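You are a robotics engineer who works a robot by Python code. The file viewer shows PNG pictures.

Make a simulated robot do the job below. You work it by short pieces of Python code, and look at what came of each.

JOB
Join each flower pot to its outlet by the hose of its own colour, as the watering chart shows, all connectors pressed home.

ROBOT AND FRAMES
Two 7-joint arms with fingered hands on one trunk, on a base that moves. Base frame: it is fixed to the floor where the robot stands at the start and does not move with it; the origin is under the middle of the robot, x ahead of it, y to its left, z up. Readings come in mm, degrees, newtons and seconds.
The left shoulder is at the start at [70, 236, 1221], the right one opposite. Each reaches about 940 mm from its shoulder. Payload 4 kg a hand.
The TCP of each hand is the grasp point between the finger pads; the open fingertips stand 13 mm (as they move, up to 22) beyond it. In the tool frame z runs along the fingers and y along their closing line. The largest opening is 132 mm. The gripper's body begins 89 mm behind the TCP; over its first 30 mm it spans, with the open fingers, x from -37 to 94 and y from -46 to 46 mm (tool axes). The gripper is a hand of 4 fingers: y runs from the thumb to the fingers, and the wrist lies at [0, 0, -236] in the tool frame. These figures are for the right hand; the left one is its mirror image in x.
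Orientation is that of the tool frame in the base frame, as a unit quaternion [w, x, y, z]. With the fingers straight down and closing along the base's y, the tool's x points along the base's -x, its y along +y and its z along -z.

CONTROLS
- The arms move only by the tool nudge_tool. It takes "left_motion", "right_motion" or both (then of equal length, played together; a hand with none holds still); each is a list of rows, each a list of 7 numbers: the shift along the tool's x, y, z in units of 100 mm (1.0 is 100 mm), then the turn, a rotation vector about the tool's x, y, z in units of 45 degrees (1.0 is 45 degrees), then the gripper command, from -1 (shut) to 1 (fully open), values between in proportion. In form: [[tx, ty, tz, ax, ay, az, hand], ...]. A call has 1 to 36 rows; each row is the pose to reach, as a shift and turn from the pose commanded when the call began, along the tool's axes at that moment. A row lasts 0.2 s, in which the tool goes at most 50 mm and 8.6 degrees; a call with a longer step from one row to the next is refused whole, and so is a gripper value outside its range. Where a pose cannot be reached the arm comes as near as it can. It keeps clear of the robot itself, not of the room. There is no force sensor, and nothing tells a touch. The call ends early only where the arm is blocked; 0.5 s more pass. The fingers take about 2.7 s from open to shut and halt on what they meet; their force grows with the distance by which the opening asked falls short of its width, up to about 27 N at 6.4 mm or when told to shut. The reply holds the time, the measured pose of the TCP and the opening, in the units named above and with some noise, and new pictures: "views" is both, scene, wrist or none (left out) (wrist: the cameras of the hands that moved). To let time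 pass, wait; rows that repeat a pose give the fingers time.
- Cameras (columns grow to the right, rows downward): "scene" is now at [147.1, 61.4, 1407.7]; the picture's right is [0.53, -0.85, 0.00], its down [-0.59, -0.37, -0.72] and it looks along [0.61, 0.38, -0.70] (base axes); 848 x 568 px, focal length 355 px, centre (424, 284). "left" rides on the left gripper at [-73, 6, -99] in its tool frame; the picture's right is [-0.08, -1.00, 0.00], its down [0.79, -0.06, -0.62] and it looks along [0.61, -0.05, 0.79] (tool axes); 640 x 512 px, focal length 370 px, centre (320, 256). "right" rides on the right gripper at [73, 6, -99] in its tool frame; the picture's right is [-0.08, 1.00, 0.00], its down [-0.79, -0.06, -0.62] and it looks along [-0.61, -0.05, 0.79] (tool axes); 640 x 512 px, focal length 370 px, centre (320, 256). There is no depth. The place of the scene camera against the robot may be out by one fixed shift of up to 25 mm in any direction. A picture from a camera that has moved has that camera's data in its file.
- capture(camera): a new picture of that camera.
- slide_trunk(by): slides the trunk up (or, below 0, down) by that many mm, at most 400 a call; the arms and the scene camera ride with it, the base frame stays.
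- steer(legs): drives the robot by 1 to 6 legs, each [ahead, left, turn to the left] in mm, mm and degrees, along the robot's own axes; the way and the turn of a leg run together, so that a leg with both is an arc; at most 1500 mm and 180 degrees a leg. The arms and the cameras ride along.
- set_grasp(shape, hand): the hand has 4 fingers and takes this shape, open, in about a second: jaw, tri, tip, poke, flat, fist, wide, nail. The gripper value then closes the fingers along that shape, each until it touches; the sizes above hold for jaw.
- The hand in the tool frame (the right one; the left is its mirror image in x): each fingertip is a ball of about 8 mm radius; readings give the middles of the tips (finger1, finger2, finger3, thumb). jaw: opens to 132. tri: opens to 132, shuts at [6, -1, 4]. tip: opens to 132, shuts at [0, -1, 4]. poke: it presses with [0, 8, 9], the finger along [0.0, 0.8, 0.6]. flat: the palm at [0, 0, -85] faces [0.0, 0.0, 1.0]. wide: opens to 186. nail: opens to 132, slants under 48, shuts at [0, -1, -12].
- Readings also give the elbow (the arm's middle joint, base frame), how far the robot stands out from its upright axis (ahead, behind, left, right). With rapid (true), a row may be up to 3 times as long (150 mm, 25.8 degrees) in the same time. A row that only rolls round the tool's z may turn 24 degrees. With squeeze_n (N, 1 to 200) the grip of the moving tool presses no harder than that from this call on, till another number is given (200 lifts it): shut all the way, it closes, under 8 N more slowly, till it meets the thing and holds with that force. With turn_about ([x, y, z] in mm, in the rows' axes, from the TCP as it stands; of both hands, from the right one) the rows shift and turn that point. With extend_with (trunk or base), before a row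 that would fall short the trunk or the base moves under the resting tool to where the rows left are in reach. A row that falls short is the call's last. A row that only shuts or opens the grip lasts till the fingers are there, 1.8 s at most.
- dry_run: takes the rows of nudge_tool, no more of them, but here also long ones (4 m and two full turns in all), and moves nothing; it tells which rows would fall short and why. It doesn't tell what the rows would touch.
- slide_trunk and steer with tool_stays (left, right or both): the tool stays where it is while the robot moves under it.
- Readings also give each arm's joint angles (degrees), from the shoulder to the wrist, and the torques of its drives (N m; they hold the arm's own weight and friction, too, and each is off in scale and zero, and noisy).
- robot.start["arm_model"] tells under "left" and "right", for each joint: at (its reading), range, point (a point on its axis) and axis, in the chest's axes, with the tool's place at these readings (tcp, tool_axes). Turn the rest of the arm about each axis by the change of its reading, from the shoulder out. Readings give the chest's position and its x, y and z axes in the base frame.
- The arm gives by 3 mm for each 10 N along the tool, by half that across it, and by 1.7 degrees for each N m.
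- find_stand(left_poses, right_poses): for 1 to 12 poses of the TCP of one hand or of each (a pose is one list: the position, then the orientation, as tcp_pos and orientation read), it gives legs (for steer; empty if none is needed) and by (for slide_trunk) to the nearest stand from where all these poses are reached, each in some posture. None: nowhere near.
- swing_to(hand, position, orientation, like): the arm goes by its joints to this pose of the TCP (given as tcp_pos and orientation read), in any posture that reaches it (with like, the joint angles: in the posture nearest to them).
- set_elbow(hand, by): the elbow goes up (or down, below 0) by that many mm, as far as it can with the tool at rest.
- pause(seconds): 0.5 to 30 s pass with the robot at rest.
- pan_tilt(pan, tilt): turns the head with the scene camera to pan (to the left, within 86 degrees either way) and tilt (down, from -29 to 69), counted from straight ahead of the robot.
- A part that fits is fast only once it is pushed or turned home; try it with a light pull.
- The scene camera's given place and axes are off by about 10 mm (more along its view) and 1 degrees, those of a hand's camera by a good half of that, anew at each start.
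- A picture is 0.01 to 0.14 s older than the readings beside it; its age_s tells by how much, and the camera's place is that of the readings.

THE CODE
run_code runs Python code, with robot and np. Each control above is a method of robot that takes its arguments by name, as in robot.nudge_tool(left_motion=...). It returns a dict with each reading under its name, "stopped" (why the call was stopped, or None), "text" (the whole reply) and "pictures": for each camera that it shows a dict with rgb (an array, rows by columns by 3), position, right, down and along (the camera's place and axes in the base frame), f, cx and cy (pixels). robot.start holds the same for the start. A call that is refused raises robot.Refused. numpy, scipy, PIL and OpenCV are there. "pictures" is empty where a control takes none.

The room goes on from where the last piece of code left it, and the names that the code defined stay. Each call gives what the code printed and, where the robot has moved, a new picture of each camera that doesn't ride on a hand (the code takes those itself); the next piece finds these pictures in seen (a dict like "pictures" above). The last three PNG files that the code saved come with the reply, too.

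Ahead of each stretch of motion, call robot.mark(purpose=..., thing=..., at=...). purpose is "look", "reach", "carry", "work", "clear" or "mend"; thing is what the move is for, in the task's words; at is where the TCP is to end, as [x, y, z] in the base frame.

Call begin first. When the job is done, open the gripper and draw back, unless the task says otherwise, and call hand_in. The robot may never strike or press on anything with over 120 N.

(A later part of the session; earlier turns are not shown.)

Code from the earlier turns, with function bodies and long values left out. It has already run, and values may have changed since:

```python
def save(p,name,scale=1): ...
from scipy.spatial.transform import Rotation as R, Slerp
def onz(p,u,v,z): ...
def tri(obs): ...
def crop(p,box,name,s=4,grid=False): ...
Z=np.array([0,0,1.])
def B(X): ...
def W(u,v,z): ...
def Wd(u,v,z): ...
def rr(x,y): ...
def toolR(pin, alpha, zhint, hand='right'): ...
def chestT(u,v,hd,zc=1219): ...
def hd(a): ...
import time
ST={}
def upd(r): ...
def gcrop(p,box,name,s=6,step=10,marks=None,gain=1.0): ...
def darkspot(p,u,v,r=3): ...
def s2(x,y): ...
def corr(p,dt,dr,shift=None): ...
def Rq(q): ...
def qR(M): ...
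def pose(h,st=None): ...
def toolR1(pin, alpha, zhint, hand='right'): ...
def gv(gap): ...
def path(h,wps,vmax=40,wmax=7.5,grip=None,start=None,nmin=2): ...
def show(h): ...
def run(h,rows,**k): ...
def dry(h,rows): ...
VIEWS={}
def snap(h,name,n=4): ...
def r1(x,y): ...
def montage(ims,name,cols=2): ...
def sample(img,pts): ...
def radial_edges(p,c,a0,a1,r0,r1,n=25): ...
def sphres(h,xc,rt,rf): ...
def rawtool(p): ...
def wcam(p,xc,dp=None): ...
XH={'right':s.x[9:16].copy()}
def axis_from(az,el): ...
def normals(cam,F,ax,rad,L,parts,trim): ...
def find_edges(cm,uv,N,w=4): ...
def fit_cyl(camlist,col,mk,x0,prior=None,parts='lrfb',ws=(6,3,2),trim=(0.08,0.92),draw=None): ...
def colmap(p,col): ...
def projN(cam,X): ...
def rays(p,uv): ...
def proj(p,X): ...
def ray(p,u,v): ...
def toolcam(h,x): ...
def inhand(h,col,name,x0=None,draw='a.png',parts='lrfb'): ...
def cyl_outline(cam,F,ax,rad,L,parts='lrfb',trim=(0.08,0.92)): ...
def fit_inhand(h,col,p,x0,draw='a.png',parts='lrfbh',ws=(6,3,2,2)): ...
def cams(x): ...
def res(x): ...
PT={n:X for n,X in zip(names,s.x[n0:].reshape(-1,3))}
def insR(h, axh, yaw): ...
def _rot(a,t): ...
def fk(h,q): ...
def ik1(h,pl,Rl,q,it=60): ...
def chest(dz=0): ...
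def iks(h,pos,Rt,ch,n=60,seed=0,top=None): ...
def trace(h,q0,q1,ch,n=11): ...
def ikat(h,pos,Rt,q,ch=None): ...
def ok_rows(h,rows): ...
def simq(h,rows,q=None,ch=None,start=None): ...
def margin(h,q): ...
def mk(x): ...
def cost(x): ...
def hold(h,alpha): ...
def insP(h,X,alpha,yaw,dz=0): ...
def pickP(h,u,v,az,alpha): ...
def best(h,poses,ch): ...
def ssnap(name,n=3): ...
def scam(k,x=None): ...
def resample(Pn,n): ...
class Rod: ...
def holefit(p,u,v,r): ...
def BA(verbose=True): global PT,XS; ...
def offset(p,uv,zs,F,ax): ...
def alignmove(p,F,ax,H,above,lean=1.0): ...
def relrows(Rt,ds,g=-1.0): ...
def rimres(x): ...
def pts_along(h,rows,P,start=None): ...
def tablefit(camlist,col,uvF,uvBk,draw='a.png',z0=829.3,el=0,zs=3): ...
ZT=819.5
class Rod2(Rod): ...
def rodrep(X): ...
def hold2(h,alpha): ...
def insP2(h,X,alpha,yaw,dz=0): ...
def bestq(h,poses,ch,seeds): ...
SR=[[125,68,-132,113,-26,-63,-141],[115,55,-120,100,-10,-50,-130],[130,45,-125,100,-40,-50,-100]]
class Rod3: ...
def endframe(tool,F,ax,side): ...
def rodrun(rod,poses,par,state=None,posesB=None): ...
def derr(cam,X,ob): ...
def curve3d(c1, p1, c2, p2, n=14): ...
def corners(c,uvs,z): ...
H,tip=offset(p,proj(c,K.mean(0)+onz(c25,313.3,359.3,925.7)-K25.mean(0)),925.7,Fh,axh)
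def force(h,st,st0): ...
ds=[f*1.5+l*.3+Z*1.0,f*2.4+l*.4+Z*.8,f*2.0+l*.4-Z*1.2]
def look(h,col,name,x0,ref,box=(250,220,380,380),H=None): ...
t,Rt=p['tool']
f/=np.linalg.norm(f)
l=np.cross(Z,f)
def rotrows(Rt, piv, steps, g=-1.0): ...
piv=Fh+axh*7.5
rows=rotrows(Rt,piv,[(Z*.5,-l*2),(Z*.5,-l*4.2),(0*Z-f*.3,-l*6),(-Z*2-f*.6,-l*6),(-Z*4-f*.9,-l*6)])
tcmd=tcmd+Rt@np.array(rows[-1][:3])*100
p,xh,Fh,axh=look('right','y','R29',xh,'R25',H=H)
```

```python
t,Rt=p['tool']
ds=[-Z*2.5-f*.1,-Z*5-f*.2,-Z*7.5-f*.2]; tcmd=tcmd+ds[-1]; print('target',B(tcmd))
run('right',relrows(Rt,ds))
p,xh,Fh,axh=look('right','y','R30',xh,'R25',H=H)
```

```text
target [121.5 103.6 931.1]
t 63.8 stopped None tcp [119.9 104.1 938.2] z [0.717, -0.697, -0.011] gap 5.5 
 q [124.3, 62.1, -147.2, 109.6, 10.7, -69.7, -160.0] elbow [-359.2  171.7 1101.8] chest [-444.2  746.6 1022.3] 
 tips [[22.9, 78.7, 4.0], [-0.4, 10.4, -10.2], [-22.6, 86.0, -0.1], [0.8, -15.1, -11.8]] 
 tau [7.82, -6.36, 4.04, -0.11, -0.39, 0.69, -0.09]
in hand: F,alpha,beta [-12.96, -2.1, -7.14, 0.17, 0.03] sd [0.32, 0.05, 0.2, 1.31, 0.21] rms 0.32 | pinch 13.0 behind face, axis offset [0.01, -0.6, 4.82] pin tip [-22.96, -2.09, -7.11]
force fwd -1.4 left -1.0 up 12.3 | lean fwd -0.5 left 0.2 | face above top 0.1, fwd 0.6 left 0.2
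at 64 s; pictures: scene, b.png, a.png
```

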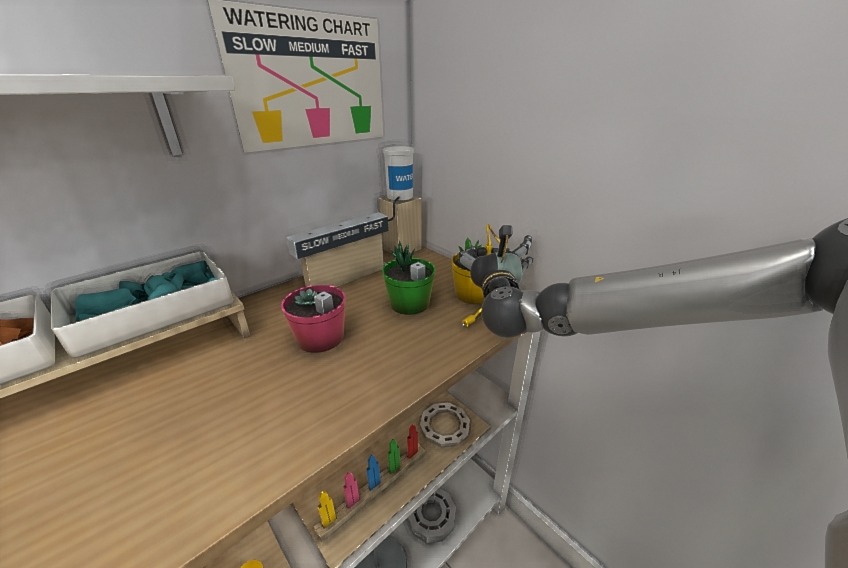

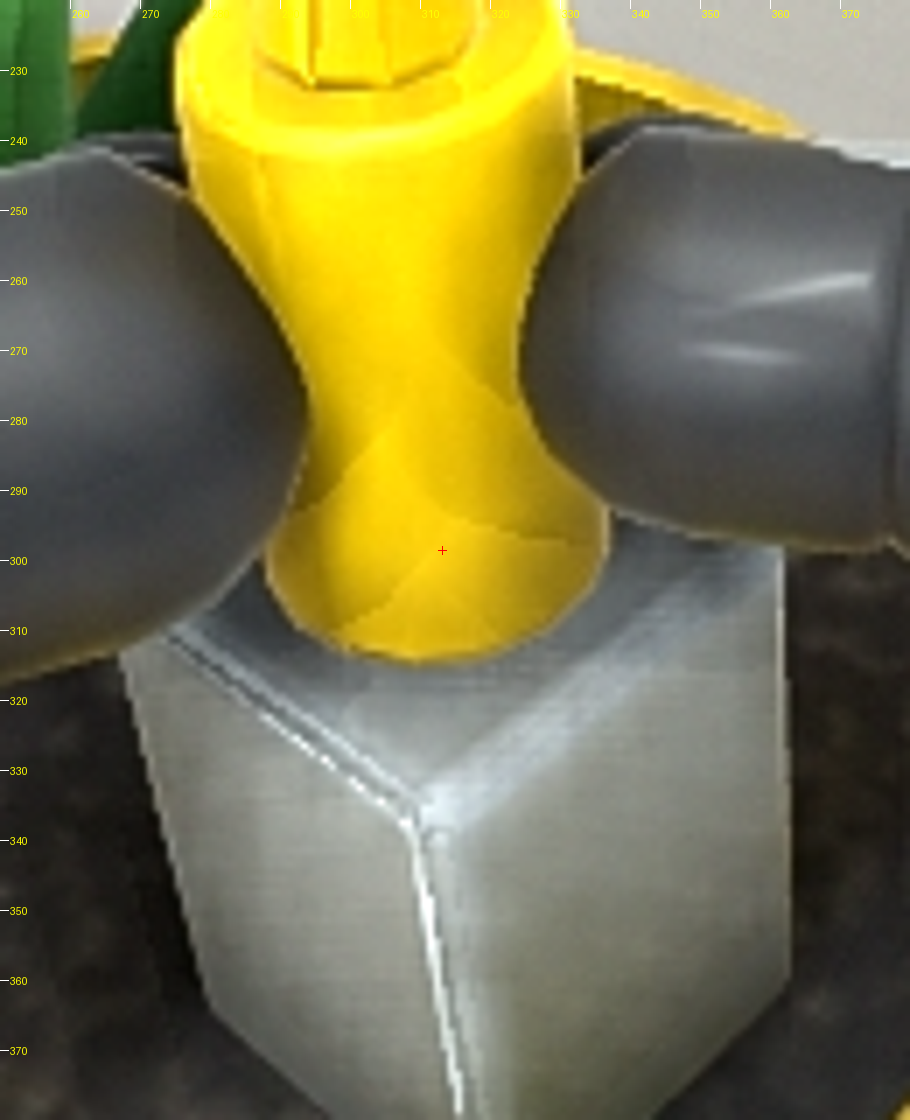

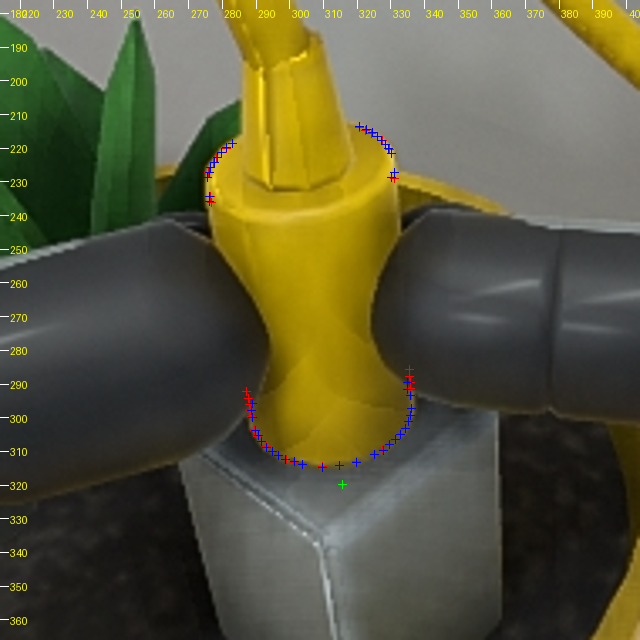

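```python
t,Rt=p['tool']
ds=[-Z*2.5+f*.2]; tcmd=tcmd+ds[-1]; print('target',B(tcmd))
run('right',relrows(Rt,ds))
p,xh,Fh,axh=look('right','y','R31',xh,'R25',H=H)
```

```text
target [121.7 103.5 928.6]
t 64.2 stopped None tcp [119.7 102.8 938. ] z [0.716, -0.698, -0.01] gap 5.6 
 q [124.0, 61.9, -147.2, 109.4, 11.3, -69.7, -160.3] elbow [-359.4  169.8 1098.5] chest [-445.1  746.4 1020.9] 
 tips [[22.9, 78.7, 4.0], [-0.4, 10.4, -10.2], [-22.6, 86.0, -0.1], [0.8, -15.1, -11.8]] 
 tau [5.93, -6.03, 2.86, 0.05, -0.83, 1.24, -0.12]
in hand: F,alpha,beta [-12.32, -2.12, -7.32, 1.28, -0.13] sd [0.31, 0.05, 0.2, 1.19, 0.21] rms 0.39 | pinch 12.4 behind face, axis offset [0.1, -0.59, 4.41] pin tip [-22.32, -2.14, -7.09]
force fwd -4.1 left -2.3 up 15.7 | lean fwd 0.7 left 0.5 | face above top -0.3, fwd 1.0 left 0.1
at 64 s; pictures: scene, b.png, a.png
```

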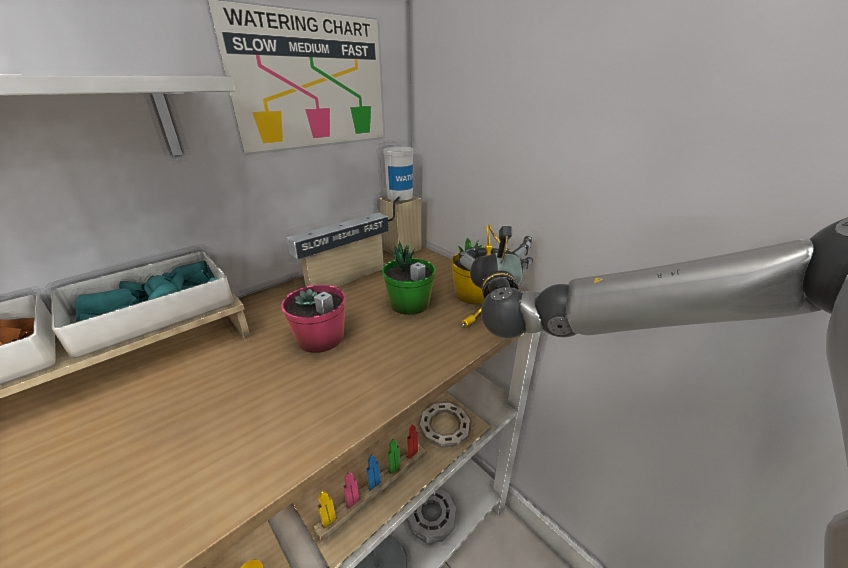

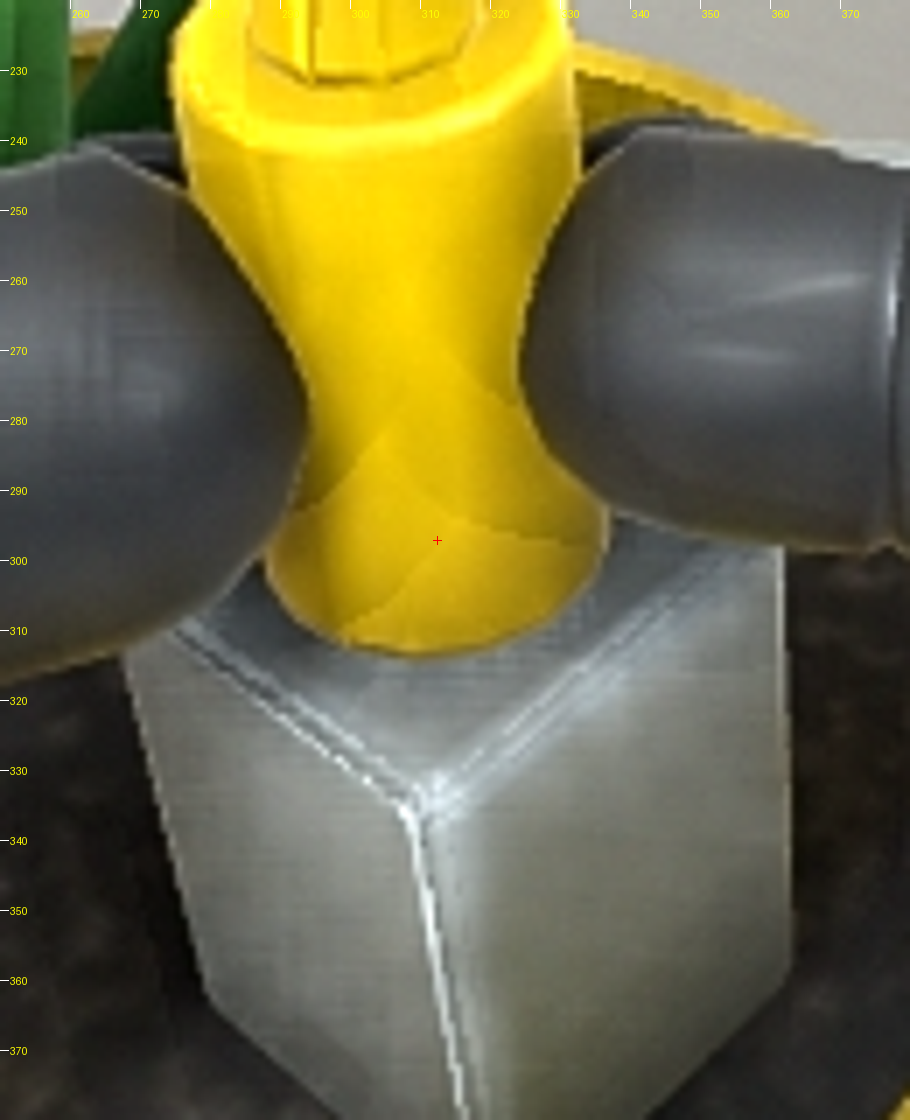

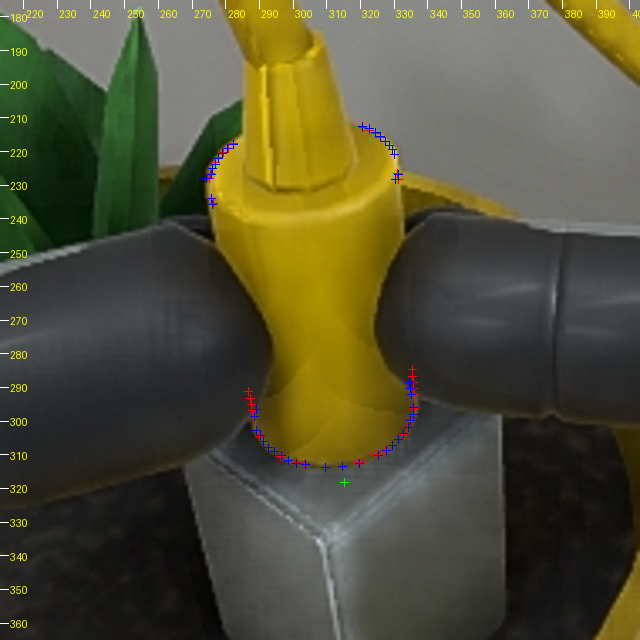

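```python
t,Rt=p['tool']
ds=[Z*4,Z*8,Z*11]; tcmd=tcmd+ds[-1]; print('target',B(tcmd))
run('right',relrows(Rt,ds))
p,xh,Fh,axh=look('right','y','R32',xh,'R25',H=H)
```

```text
target [121.7 103.5 939.6]
t 65.3 stopped None tcp [119.6 102.2 938.3] z [0.717, -0.697, -0.021] gap 5.5 
 q [122.7, 63.6, -144.4, 109.8, 10.8, -69.3, -162.7] elbow [-361.3  165.9 1095.5] chest [-443.1  744.4 1024.8] 
 tips [[22.9, 78.7, 4.0], [-0.4, 10.4, -10.2], [-22.6, 86.0, -0.1], [0.8, -15.1, -11.8]] 
 tau [17.57, -7.45, 10.76, -3.11, 1.73, -0.36, -0.13]
in hand: F,alpha,beta [-13.34, -2.19, -7.4, -0.58, -0.23] sd [0.28, 0.04, 0.17, 1.21, 0.18] rms 0.33 | pinch 13.3 behind face, axis offset [-0.05, -0.64, 4.73] pin tip [-23.34, -2.23, -7.5]
force fwd -3.7 left -1.1 up -1.8 | lean fwd -1.8 left 0.1 | face above top -0.0, fwd 1.5 left -0.1
at 65 s; pictures: scene, b.png, a.png
```

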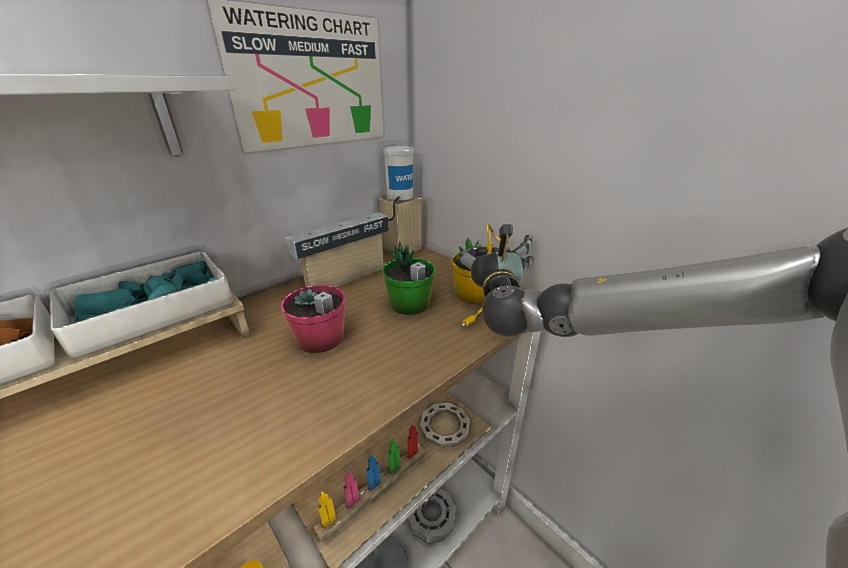

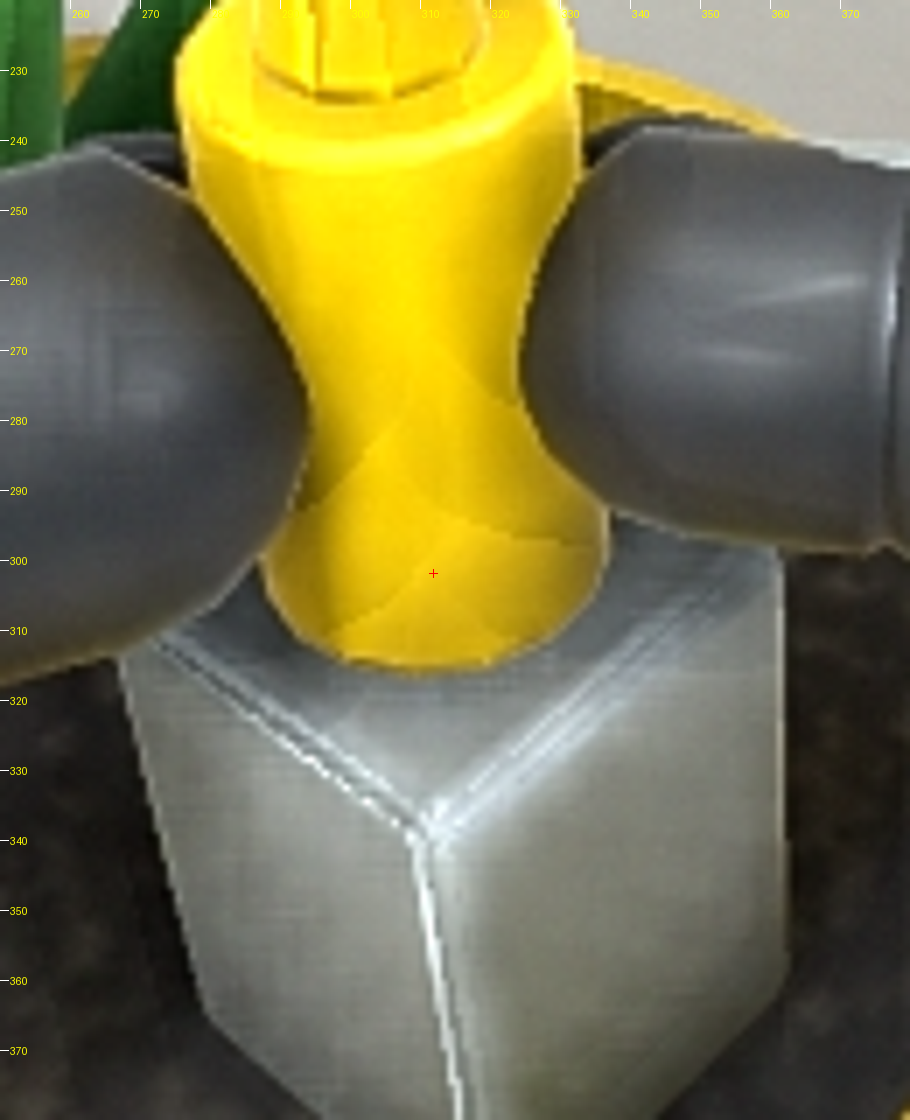

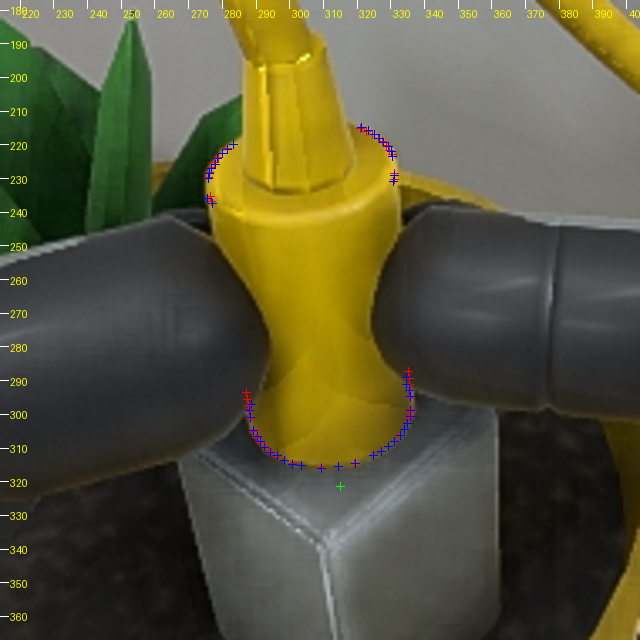

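```python
robot.mark(purpose='clear',thing='yellow hose connector in the yellow pot',at=(t-f*70+Z*40).round().tolist())
run('right',relrows(Rt,[-Z*.8-f*.6],gv(24)))
p=snap('right','R33',1); p['tool']=rawtool(p); S33=ssnap('S33',1); save(p,'right.png',2); gcrop(S33,(430,200,590,360),'a.png',7,gain=1.3)
```

```text
t 66.0 stopped None tcp [120.  102.1 940.5] z [0.717, -0.697, -0.016] gap 8.1 
 q [122.8, 63.5, -144.7, 109.9, 11.3, -69.5, -162.8] elbow [-363.   169.2 1095.2] chest [-443.3  744.4 1025. ] 
 tips [[22.9, 78.7, 4.0], [-0.3, 11.9, -10.1], [-22.6, 86.0, -0.1], [-0.3, -16.3, -11.9]] 
 tau [15.46, -7.37, 10.45, -2.81, 1.33, -0.2, -0.08]
at 66 s; pictures: scene, right.png, a.png
```

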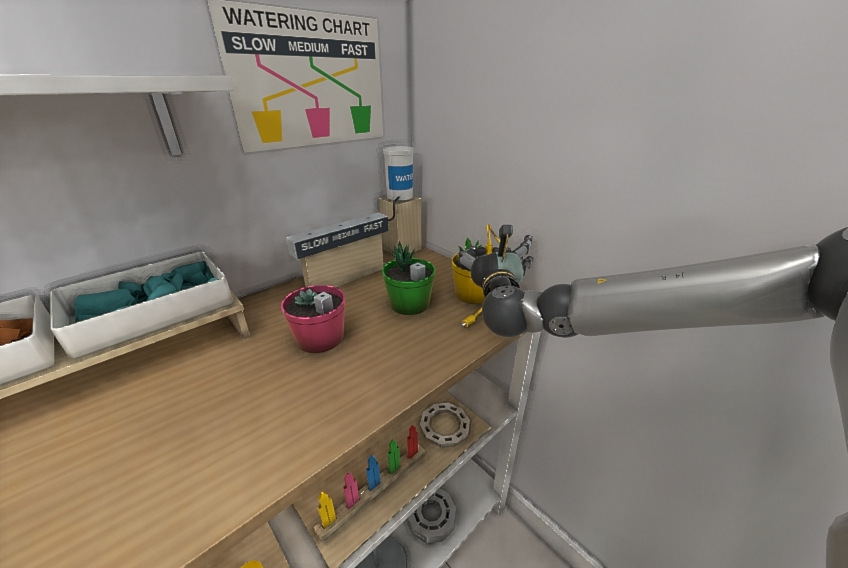

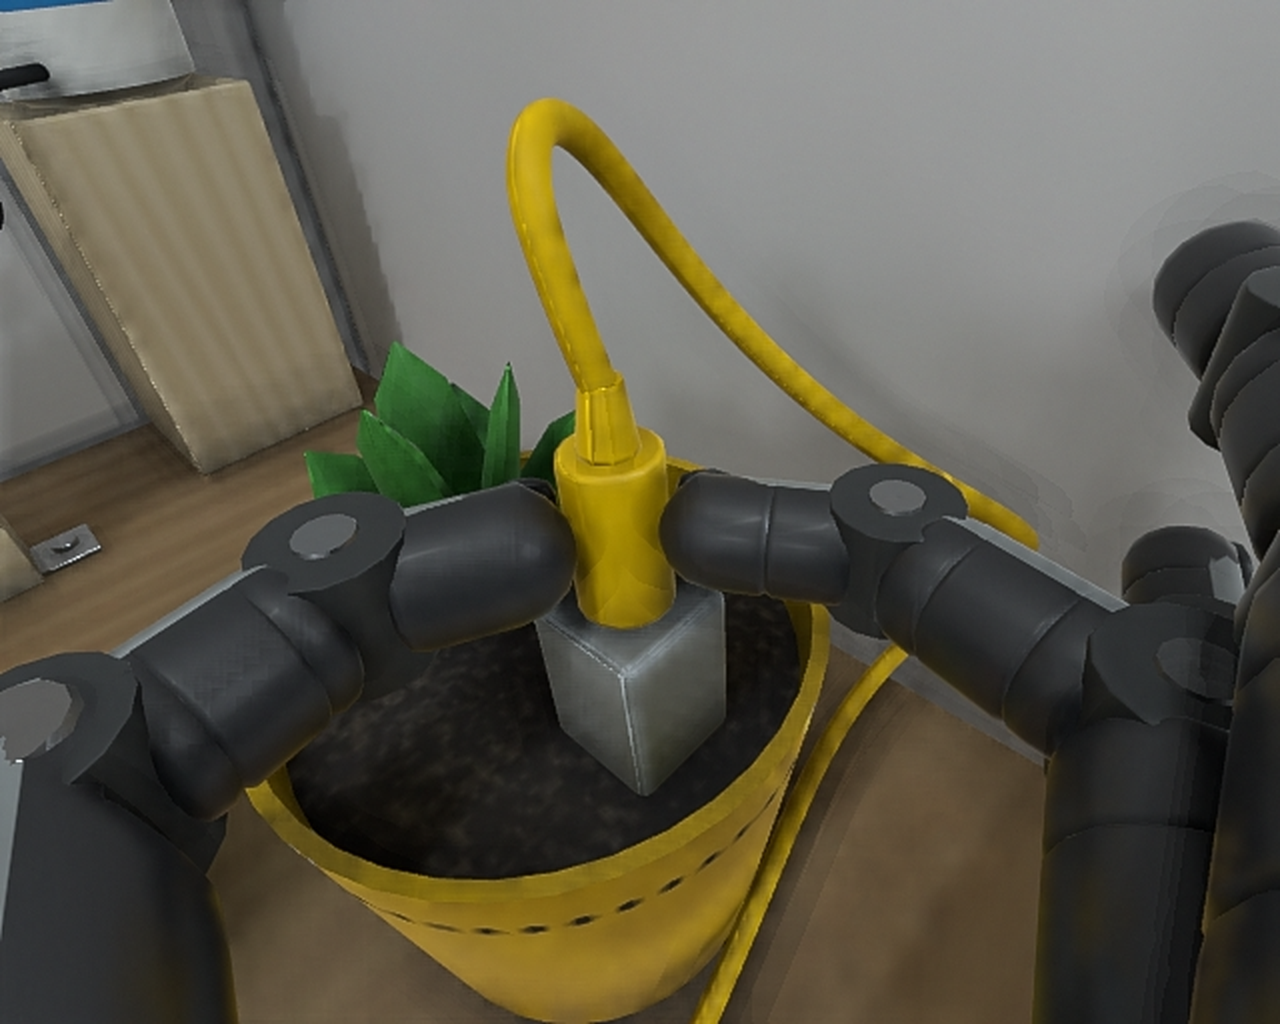

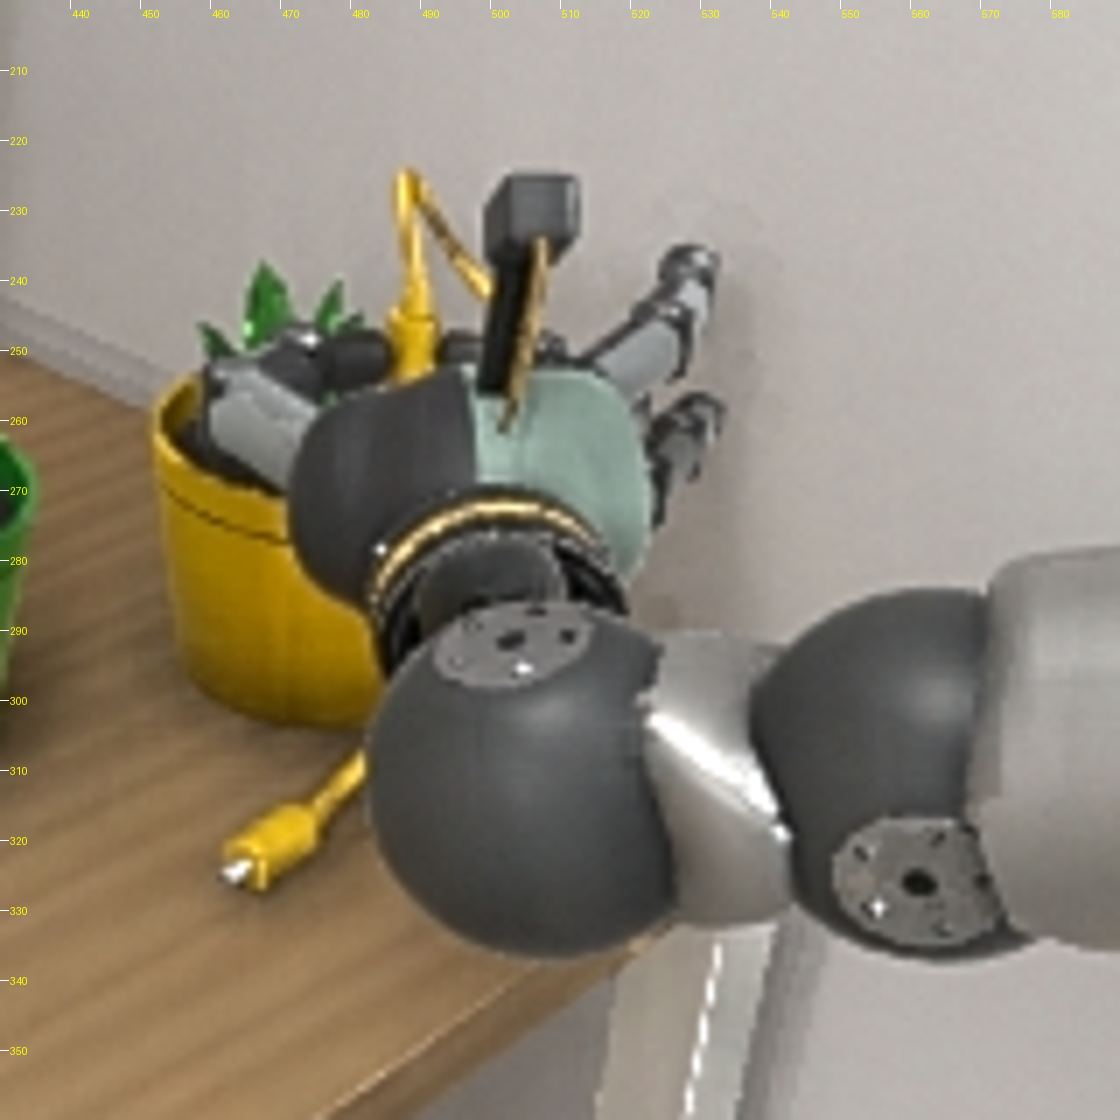

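```python
for n,uv in [('tip',(461.8,325.3)),('face',(465.5,323.8)),('back',(473.5,317.8)),('hose',(482,309))]: print(n,B(onz(S33,*uv,827.5)))
c=wcam(VIEWS['R33'],XH['right'])
for uv in [(352,510),(385,430),(420,360),(450,328)]: print(B(onz(c,*uv,824)))
p=snap('right','R34',1); gcrop(p,(220,200,400,340),'b.png',5)
```

```text
tip [ 76.1 224.7 827.5]
face [ 74.6 215.6 827.5]
back [ 77.5 188.6 827.5]
hose [ 86.6 151.5 827.5]
[ 94.7 120.9 824. ]
[105.7  84.3 824. ]
[116.3  38.8 824. ]
[116.    7.1 824. ]
at 66 s; pictures: b.png
```

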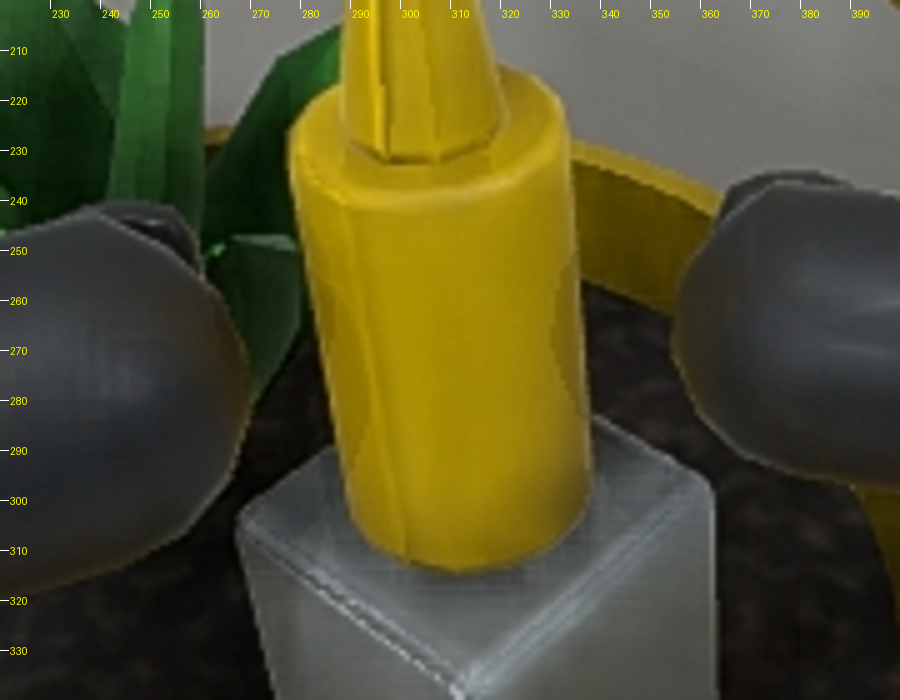

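```python
PA=W(76,202,826.6)
for al in (-5,0,10,20):
    print(al,[(y,round(bestq('right',[insP('right',PT['fast'],al,y,0)],chest(),SR+[[110,40,-120,60,0,-30,-140]])[0])) for y in (-30,-38,-45,-52)])
p0,R0_=pose('right'); Rg=toolR1(hd(92),10,-Z); Rm=Slerp([0,1],R.from_matrix([R0_,Rg])); f=hd(-44)
tg=PA+Z*42-hd(92)*0+Wd(-6,8,0)
wps=[(p0-f*42+Z*6,R0_),(W(48,205,945),R.from_rotvec(np.radians(Wd(0,-10,10))).as_matrix()@Rm(.5).as_matrix()),(tg,Rg)]
rows=path('right',wps+[(PA-Z*9,Rg)]); o=simq('right',rows); print(len(rows),ok_rows('right',rows),[round(margin('right',a[0])) for a in o],o[-1][0].round(),min(B(a[2])[1] for a in o))
# hand as spheres (tool frame, right hand, nail shape narrow)
HS=np.array([[0,20,-12,9],[0,41,-16,10],[0,62,-45,12],[0,-23,-12,10],[0,-48,-18,12],[0,-68,-45,14],[0,-45,-80,20],[23,101,-12,9],[-23,101,-12,9],[23,70,-48,10],[-23,70,-48,10],[23,40,-80,12],[-23,40,-80,12],[0,0,-115,46],[-28,0,-104,16],[80,6,-99,17],[52,6,-102,9],[0,0,-165,36],[0,0,-236,48]],float)
OB={'ypot':(146,108.5),'gpot':(213,244.5),'ppot':(234,440)}
def clear(h,poses,extra=()):
    S_=HS*([1,1,1,1] if h=='right' else [-1,1,1,1]); best={}
    for t,Rm in poses:
        X=np.array([B(t+Rm@s_[:3]) for s_ in S_]); r_=S_[:,3]; D={'table':np.hypot(np.clip(1-X[:,0],0,None),np.clip(X[:,2]-ZT,0,None)),'wall':X[:,1]-14,'back':486-X[:,0]}
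        def cyl(c,rad,z0,z1): return np.hypot(np.clip(np.linalg.norm(X[:,:2]-c,axis=1)-rad,0,None),np.clip(np.maximum(X[:,2]-z1,z0-X[:,2]),0,None))
        def box(lo,hi): return np.linalg.norm(np.clip(np.maximum(np.array(lo)-X,X-np.array(hi)),0,None),axis=1)
        for n,c in OB.items():
            D[n]=cyl(c,np.interp(X[:,2],[ZT,903],[42,55.5]),ZT,903); D[n+' sock']=box((c[0]-40.3,c[1]-10.3,890),(c[0]-19.7,c[1]+10.3,926)); D[n+' plant']=cyl((c[0]+25,c[1]),30,900,{'ypot':950,'gpot':962,'ppot':925}[n])
        D['manif']=box((376,178,ZT),(412,402,961.5)); D['bottle']=box((408,35,ZT),(480,125,1110)); D['rack']=box((318,535,ZT),(480,1030,965)); D['shelf']=box((275,480,1215),(490,1300,1255))
        for n,c,rad,z0,z1 in extra: D[n]=cyl(c,rad,z0,z1)
        for n,d in D.items():
            i=np.argmin(d-r_)
            if n not in best or d[i]-r_[i]<best[n][0]: best[n]=(round(float(d[i]-r_[i])),int(i))
    return {n:v for n,v in best.items() if v[0]<25}
def rowposes(h,rows,start=None):
    p0,R0=start or pose(h); return [(p0+R0@np.array(r[:3])*100,R0@R.from_rotvec(np.radians(np.array(r[3:6])*45)).as_matrix()) for r in rows]
YP=[('yplug',(116,109),9,926,1005)]
ps=rowposes('right',rows); print('way',clear('right',ps[2:-4],YP)); print('end',clear('right',ps[-4:],YP))
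print('last grasp for comparison',clear('right',[VIEWS['R17']['tool']]))
for al,y in [(0,-42),(10,-35),(10,-42)]: print('fast',al,y,clear('right',[insP('right',PT['fast'],al,y)],YP))
```

```text
-5 [(-30, 21), (-38, 25), (-45, 22), (-52, 3)]
0 [(-30, 24), (-38, 27), (-45, 22), (-52, 4)]
10 [(-30, 28), (-38, 27), (-45, 16), (-52, -6)]
20 [(-30, 26), (-38, 16), (-45, -7), (-52, -99)]
19 (False, 'right hand would fall short: row 5 (row 5: joint 5 at its end (1 is at the shoulder); short by 15.0 mm and 7.0 degrees; another posture of the arm reaches the last pose; with extend_with the robot looks for a place from which the rows are in reach)') [1, 0, 23, 0, 0, 0, 2, 4, 6, 7, 8, 9, 9, 9, 7, 5, 3, 5, 6] [ 116.   29. -141.   51.  -76.   51.  -91.] 151.53548274590574
way {}
end {'table': (0, 3), 'ypot': (0, 15), 'ypot sock': (15, 15), 'gpot': (15, 5), 'yplug': (21, 15)}
last grasp for comparison {'table': (0, 3), 'ypot': (16, 6)}
fast 0 -42 {'gpot plant': (13, 13), 'manif': (-5, 6)}
fast 10 -35 {'gpot plant': (11, 13), 'manif': (4, 4)}
fast 10 -42 {'gpot plant': (21, 13), 'manif': (5, 3)}
at 66 s; pictures: scene
```

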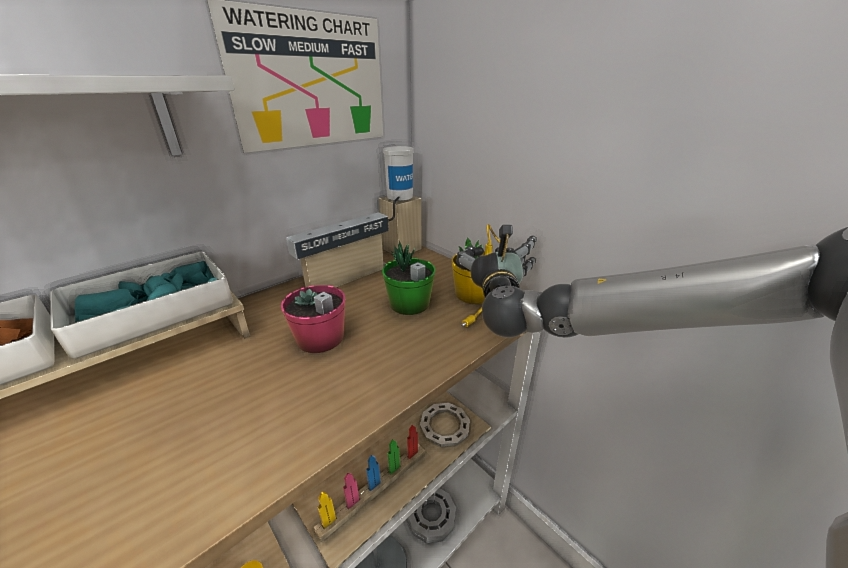

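```python
def search(h,mkw,n=60,sig=None,x0=None,check=None,seed=0,tmax=60,**kw):
    rs=np.random.RandomState(seed); pop=[]; t0=time.time()
    def cost(x):
        rows=path(h,mkw(x),**kw); o=simq(h,rows); m=np.array([margin(h,a[0]) if a[1] else -15 for a in o]); c=len(rows)+np.clip(12-m,0,None).mean()*2+max(0,5-m[2:].min())*1.5
        if check: c+=check(rows,o)
        return c,rows,o
    for k in range(n):
        x=x0 if k==0 else ((x0 if k<n//3 else pop[rs.randint(min(4,len(pop)))][1])+rs.normal(0,1,len(x0))*sig*(1 if k<n//3 else .4))
        pop.append((cost(x)[0],x)); pop.sort(key=lambda a:a[0])
        if time.time()-t0>tmax: break
    for c,x in pop[:8]:
        c,rows,o=cost(x); ok,t_=ok_rows(h,rows) if len(rows)<=36 else (False,'long')
        print(round(c,1),x.round().tolist(),len(rows),ok,'' if ok else t_[:90],'min margin',round(min(margin(h,a[0]) for a in o[2:])),o[-1][0].round())
        if ok: return x
def rv(*a): return R.from_rotvec(np.radians(Wd(*a))).as_matrix()
def mkw(x): return [(p0-f*40+Z*8,rv(0,0,8)@insR('right',hold('right',5),-44)),(W(48+x[3],200+x[4],945+x[5]),rv(*x[:3])@Rm(.5).as_matrix()),(tg,Rg),(PA-Z*9,Rg)]
def chk(rows,o):
    cl=clear('right',rowposes('right',rows)[2:-4],YP); return sum(max(0,15-v[0]) for v in cl.values())*.5+max(0,135-min(B(a[2])[1] for a in o))*.2
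x=search('right',mkw,60,np.array([15,15,15,15,25,12.]),np.array([0,-15,20,0,0,0.]),chk)
```

```text
28.0 [13.0, -16.0, 17.0, 26.0, -29.0, 15.0] 20 True  min margin 4 [ 116.   29. -141.   51.  -76.   51.  -91.]
at 66 s; pictures: scene
```

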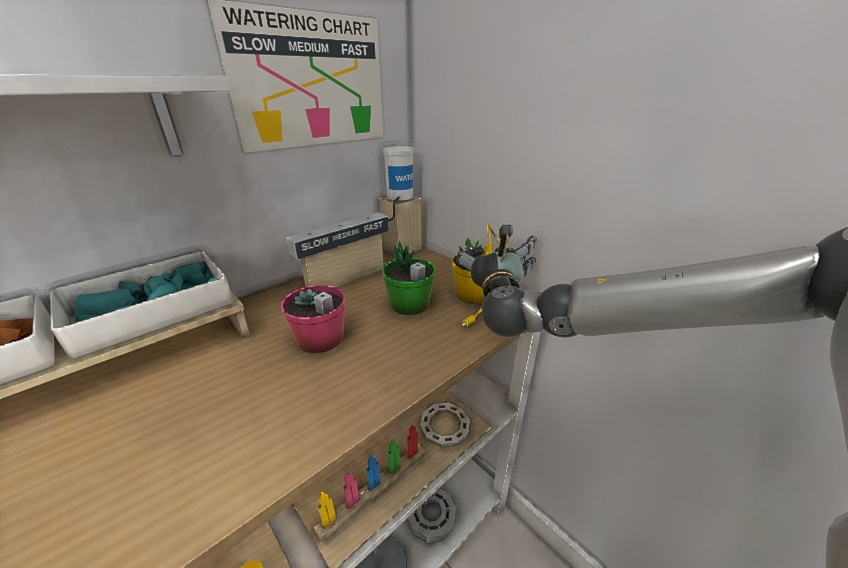

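```python
print(x)
for w in mkw(x): print(w)
```

```text
[ 13.3 -16.   17.1  25.6 -29.4  15.2]
(array([ 743.2, -157.3,  948.5]), array([[ 0.1, -0.3,  1. ],
       [-0. , -1. , -0.3],
       [ 1. ,  0. , -0.1]]))
(array([ 713.1, -124.6,  960.2]), array([[ 0.5, -0.4,  0.7],
       [-0.7, -0.7,  0.1],
       [ 0.5, -0.5, -0.7]]))
(array([696.7, -88.7, 868.6]), array([[ 0.4, -0.9, -0.1],
       [-0.9, -0.4,  0.2],
       [-0.2,  0. , -1. ]]))
(array([705. , -94.2, 817.6]), array([[ 0.4, -0.9, -0.1],
       [-0.9, -0.4,  0.2],
       [-0.2,  0. , -1. ]]))
at 66 s; pictures: none, as the robot has not moved
```

```python
print(YP); print(HS.round(0).tolist())
rows=path('right',mkw(x)[:3]); print(len(rows),ok_rows('right',rows))
print(B(tg),B(PA))
ps=rowposes('right',rows)
print(clear('right',ps[2:],YP))
p=ssnap('S30'); save(p['rgb'],'a.png') if False else None
from PIL import Image
Image.fromarray(p['rgb']).resize((1696,1136),Image.LANCZOS).save('a.png')
```

```text
[('yplug', (116, 109), 9, 926, 1005)]
[[0.0, 20.0, -12.0, 9.0], [0.0, 41.0, -16.0, 10.0], [0.0, 62.0, -45.0, 12.0], [0.0, -23.0, -12.0, 10.0], [0.0, -48.0, -18.0, 12.0], [0.0, -68.0, -45.0, 14.0], [0.0, -45.0, -80.0, 20.0], [23.0, 101.0, -12.0, 9.0], [-23.0, 101.0, -12.0, 9.0], [23.0, 70.0, -48.0, 10.0], [-23.0, 70.0, -48.0, 10.0], [23.0, 40.0, -80.0, 12.0], [-23.0, 40.0, -80.0, 12.0], [0.0, 0.0, -115.0, 46.0], [-28.0, 0.0, -104.0, 16.0], [80.0, 6.0, -99.0, 17.0], [52.0, 6.0, -102.0, 9.0], [0.0, 0.0, -165.0, 36.0], [0.0, 0.0, -236.0, 48.0]]
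19 (True, 'every row is in reach')
[ 70.  210.  868.6] [ 76.  202.  826.6]
{'gpot': (17, 5), 'yplug': (23, 15)}
at 66 s; pictures: scene, a.png
```

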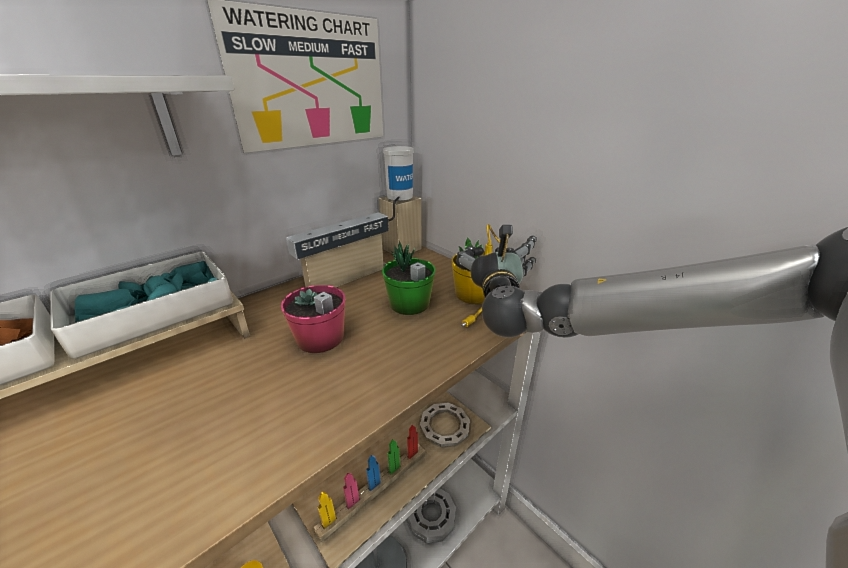

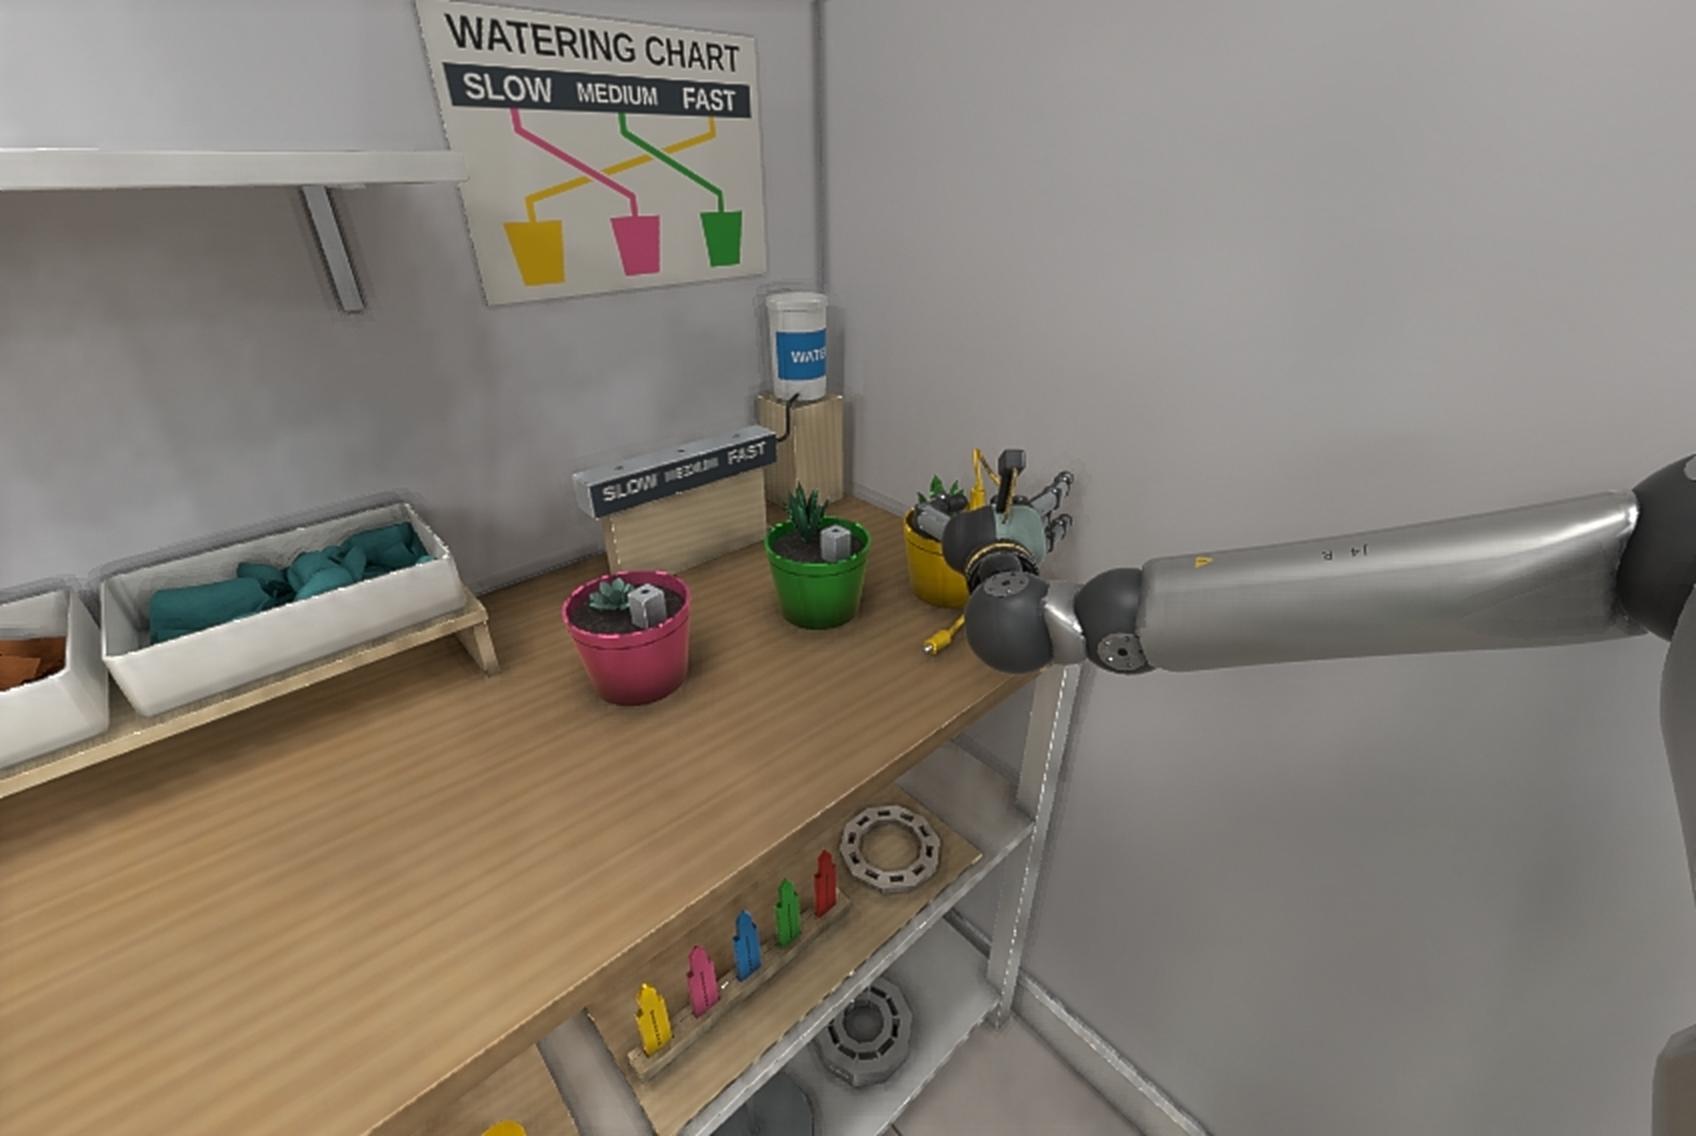

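```python
robot.mark(purpose='reach',thing='free connector of the yellow hose',at=[float(v) for v in tg])
r=run('right',rows)
p=snap('right','R31'); p['tool']=rawtool(p)
c=wcam(p,XH['right'])
gcrop(p,(0,0,640,512),'a.png',2,step=40,marks=[tuple(proj(c,PA))])
```

```text
t 70.7 stopped None tcp [ 70.6 210.3 867.3] z [-0.007, 0.175, -0.985] gap 24.2 
 q [123.1, 27.5, -145.8, 52.1, -79.2, 56.2, -92.3] elbow [-205.9  289.3 1172.7] chest [-442.7  744.7 1024.3] 
 tips [[22.3, 100.4, -9.9], [-0.2, 20.0, -11.6], [-22.6, 101.6, -11.8], [-0.4, -21.1, -11.7]] 
 tau [21.68, -4.56, 4.51, -6.49, 0.06, 0.25, -0.11]
at 71 s; pictures: scene, a.png
```

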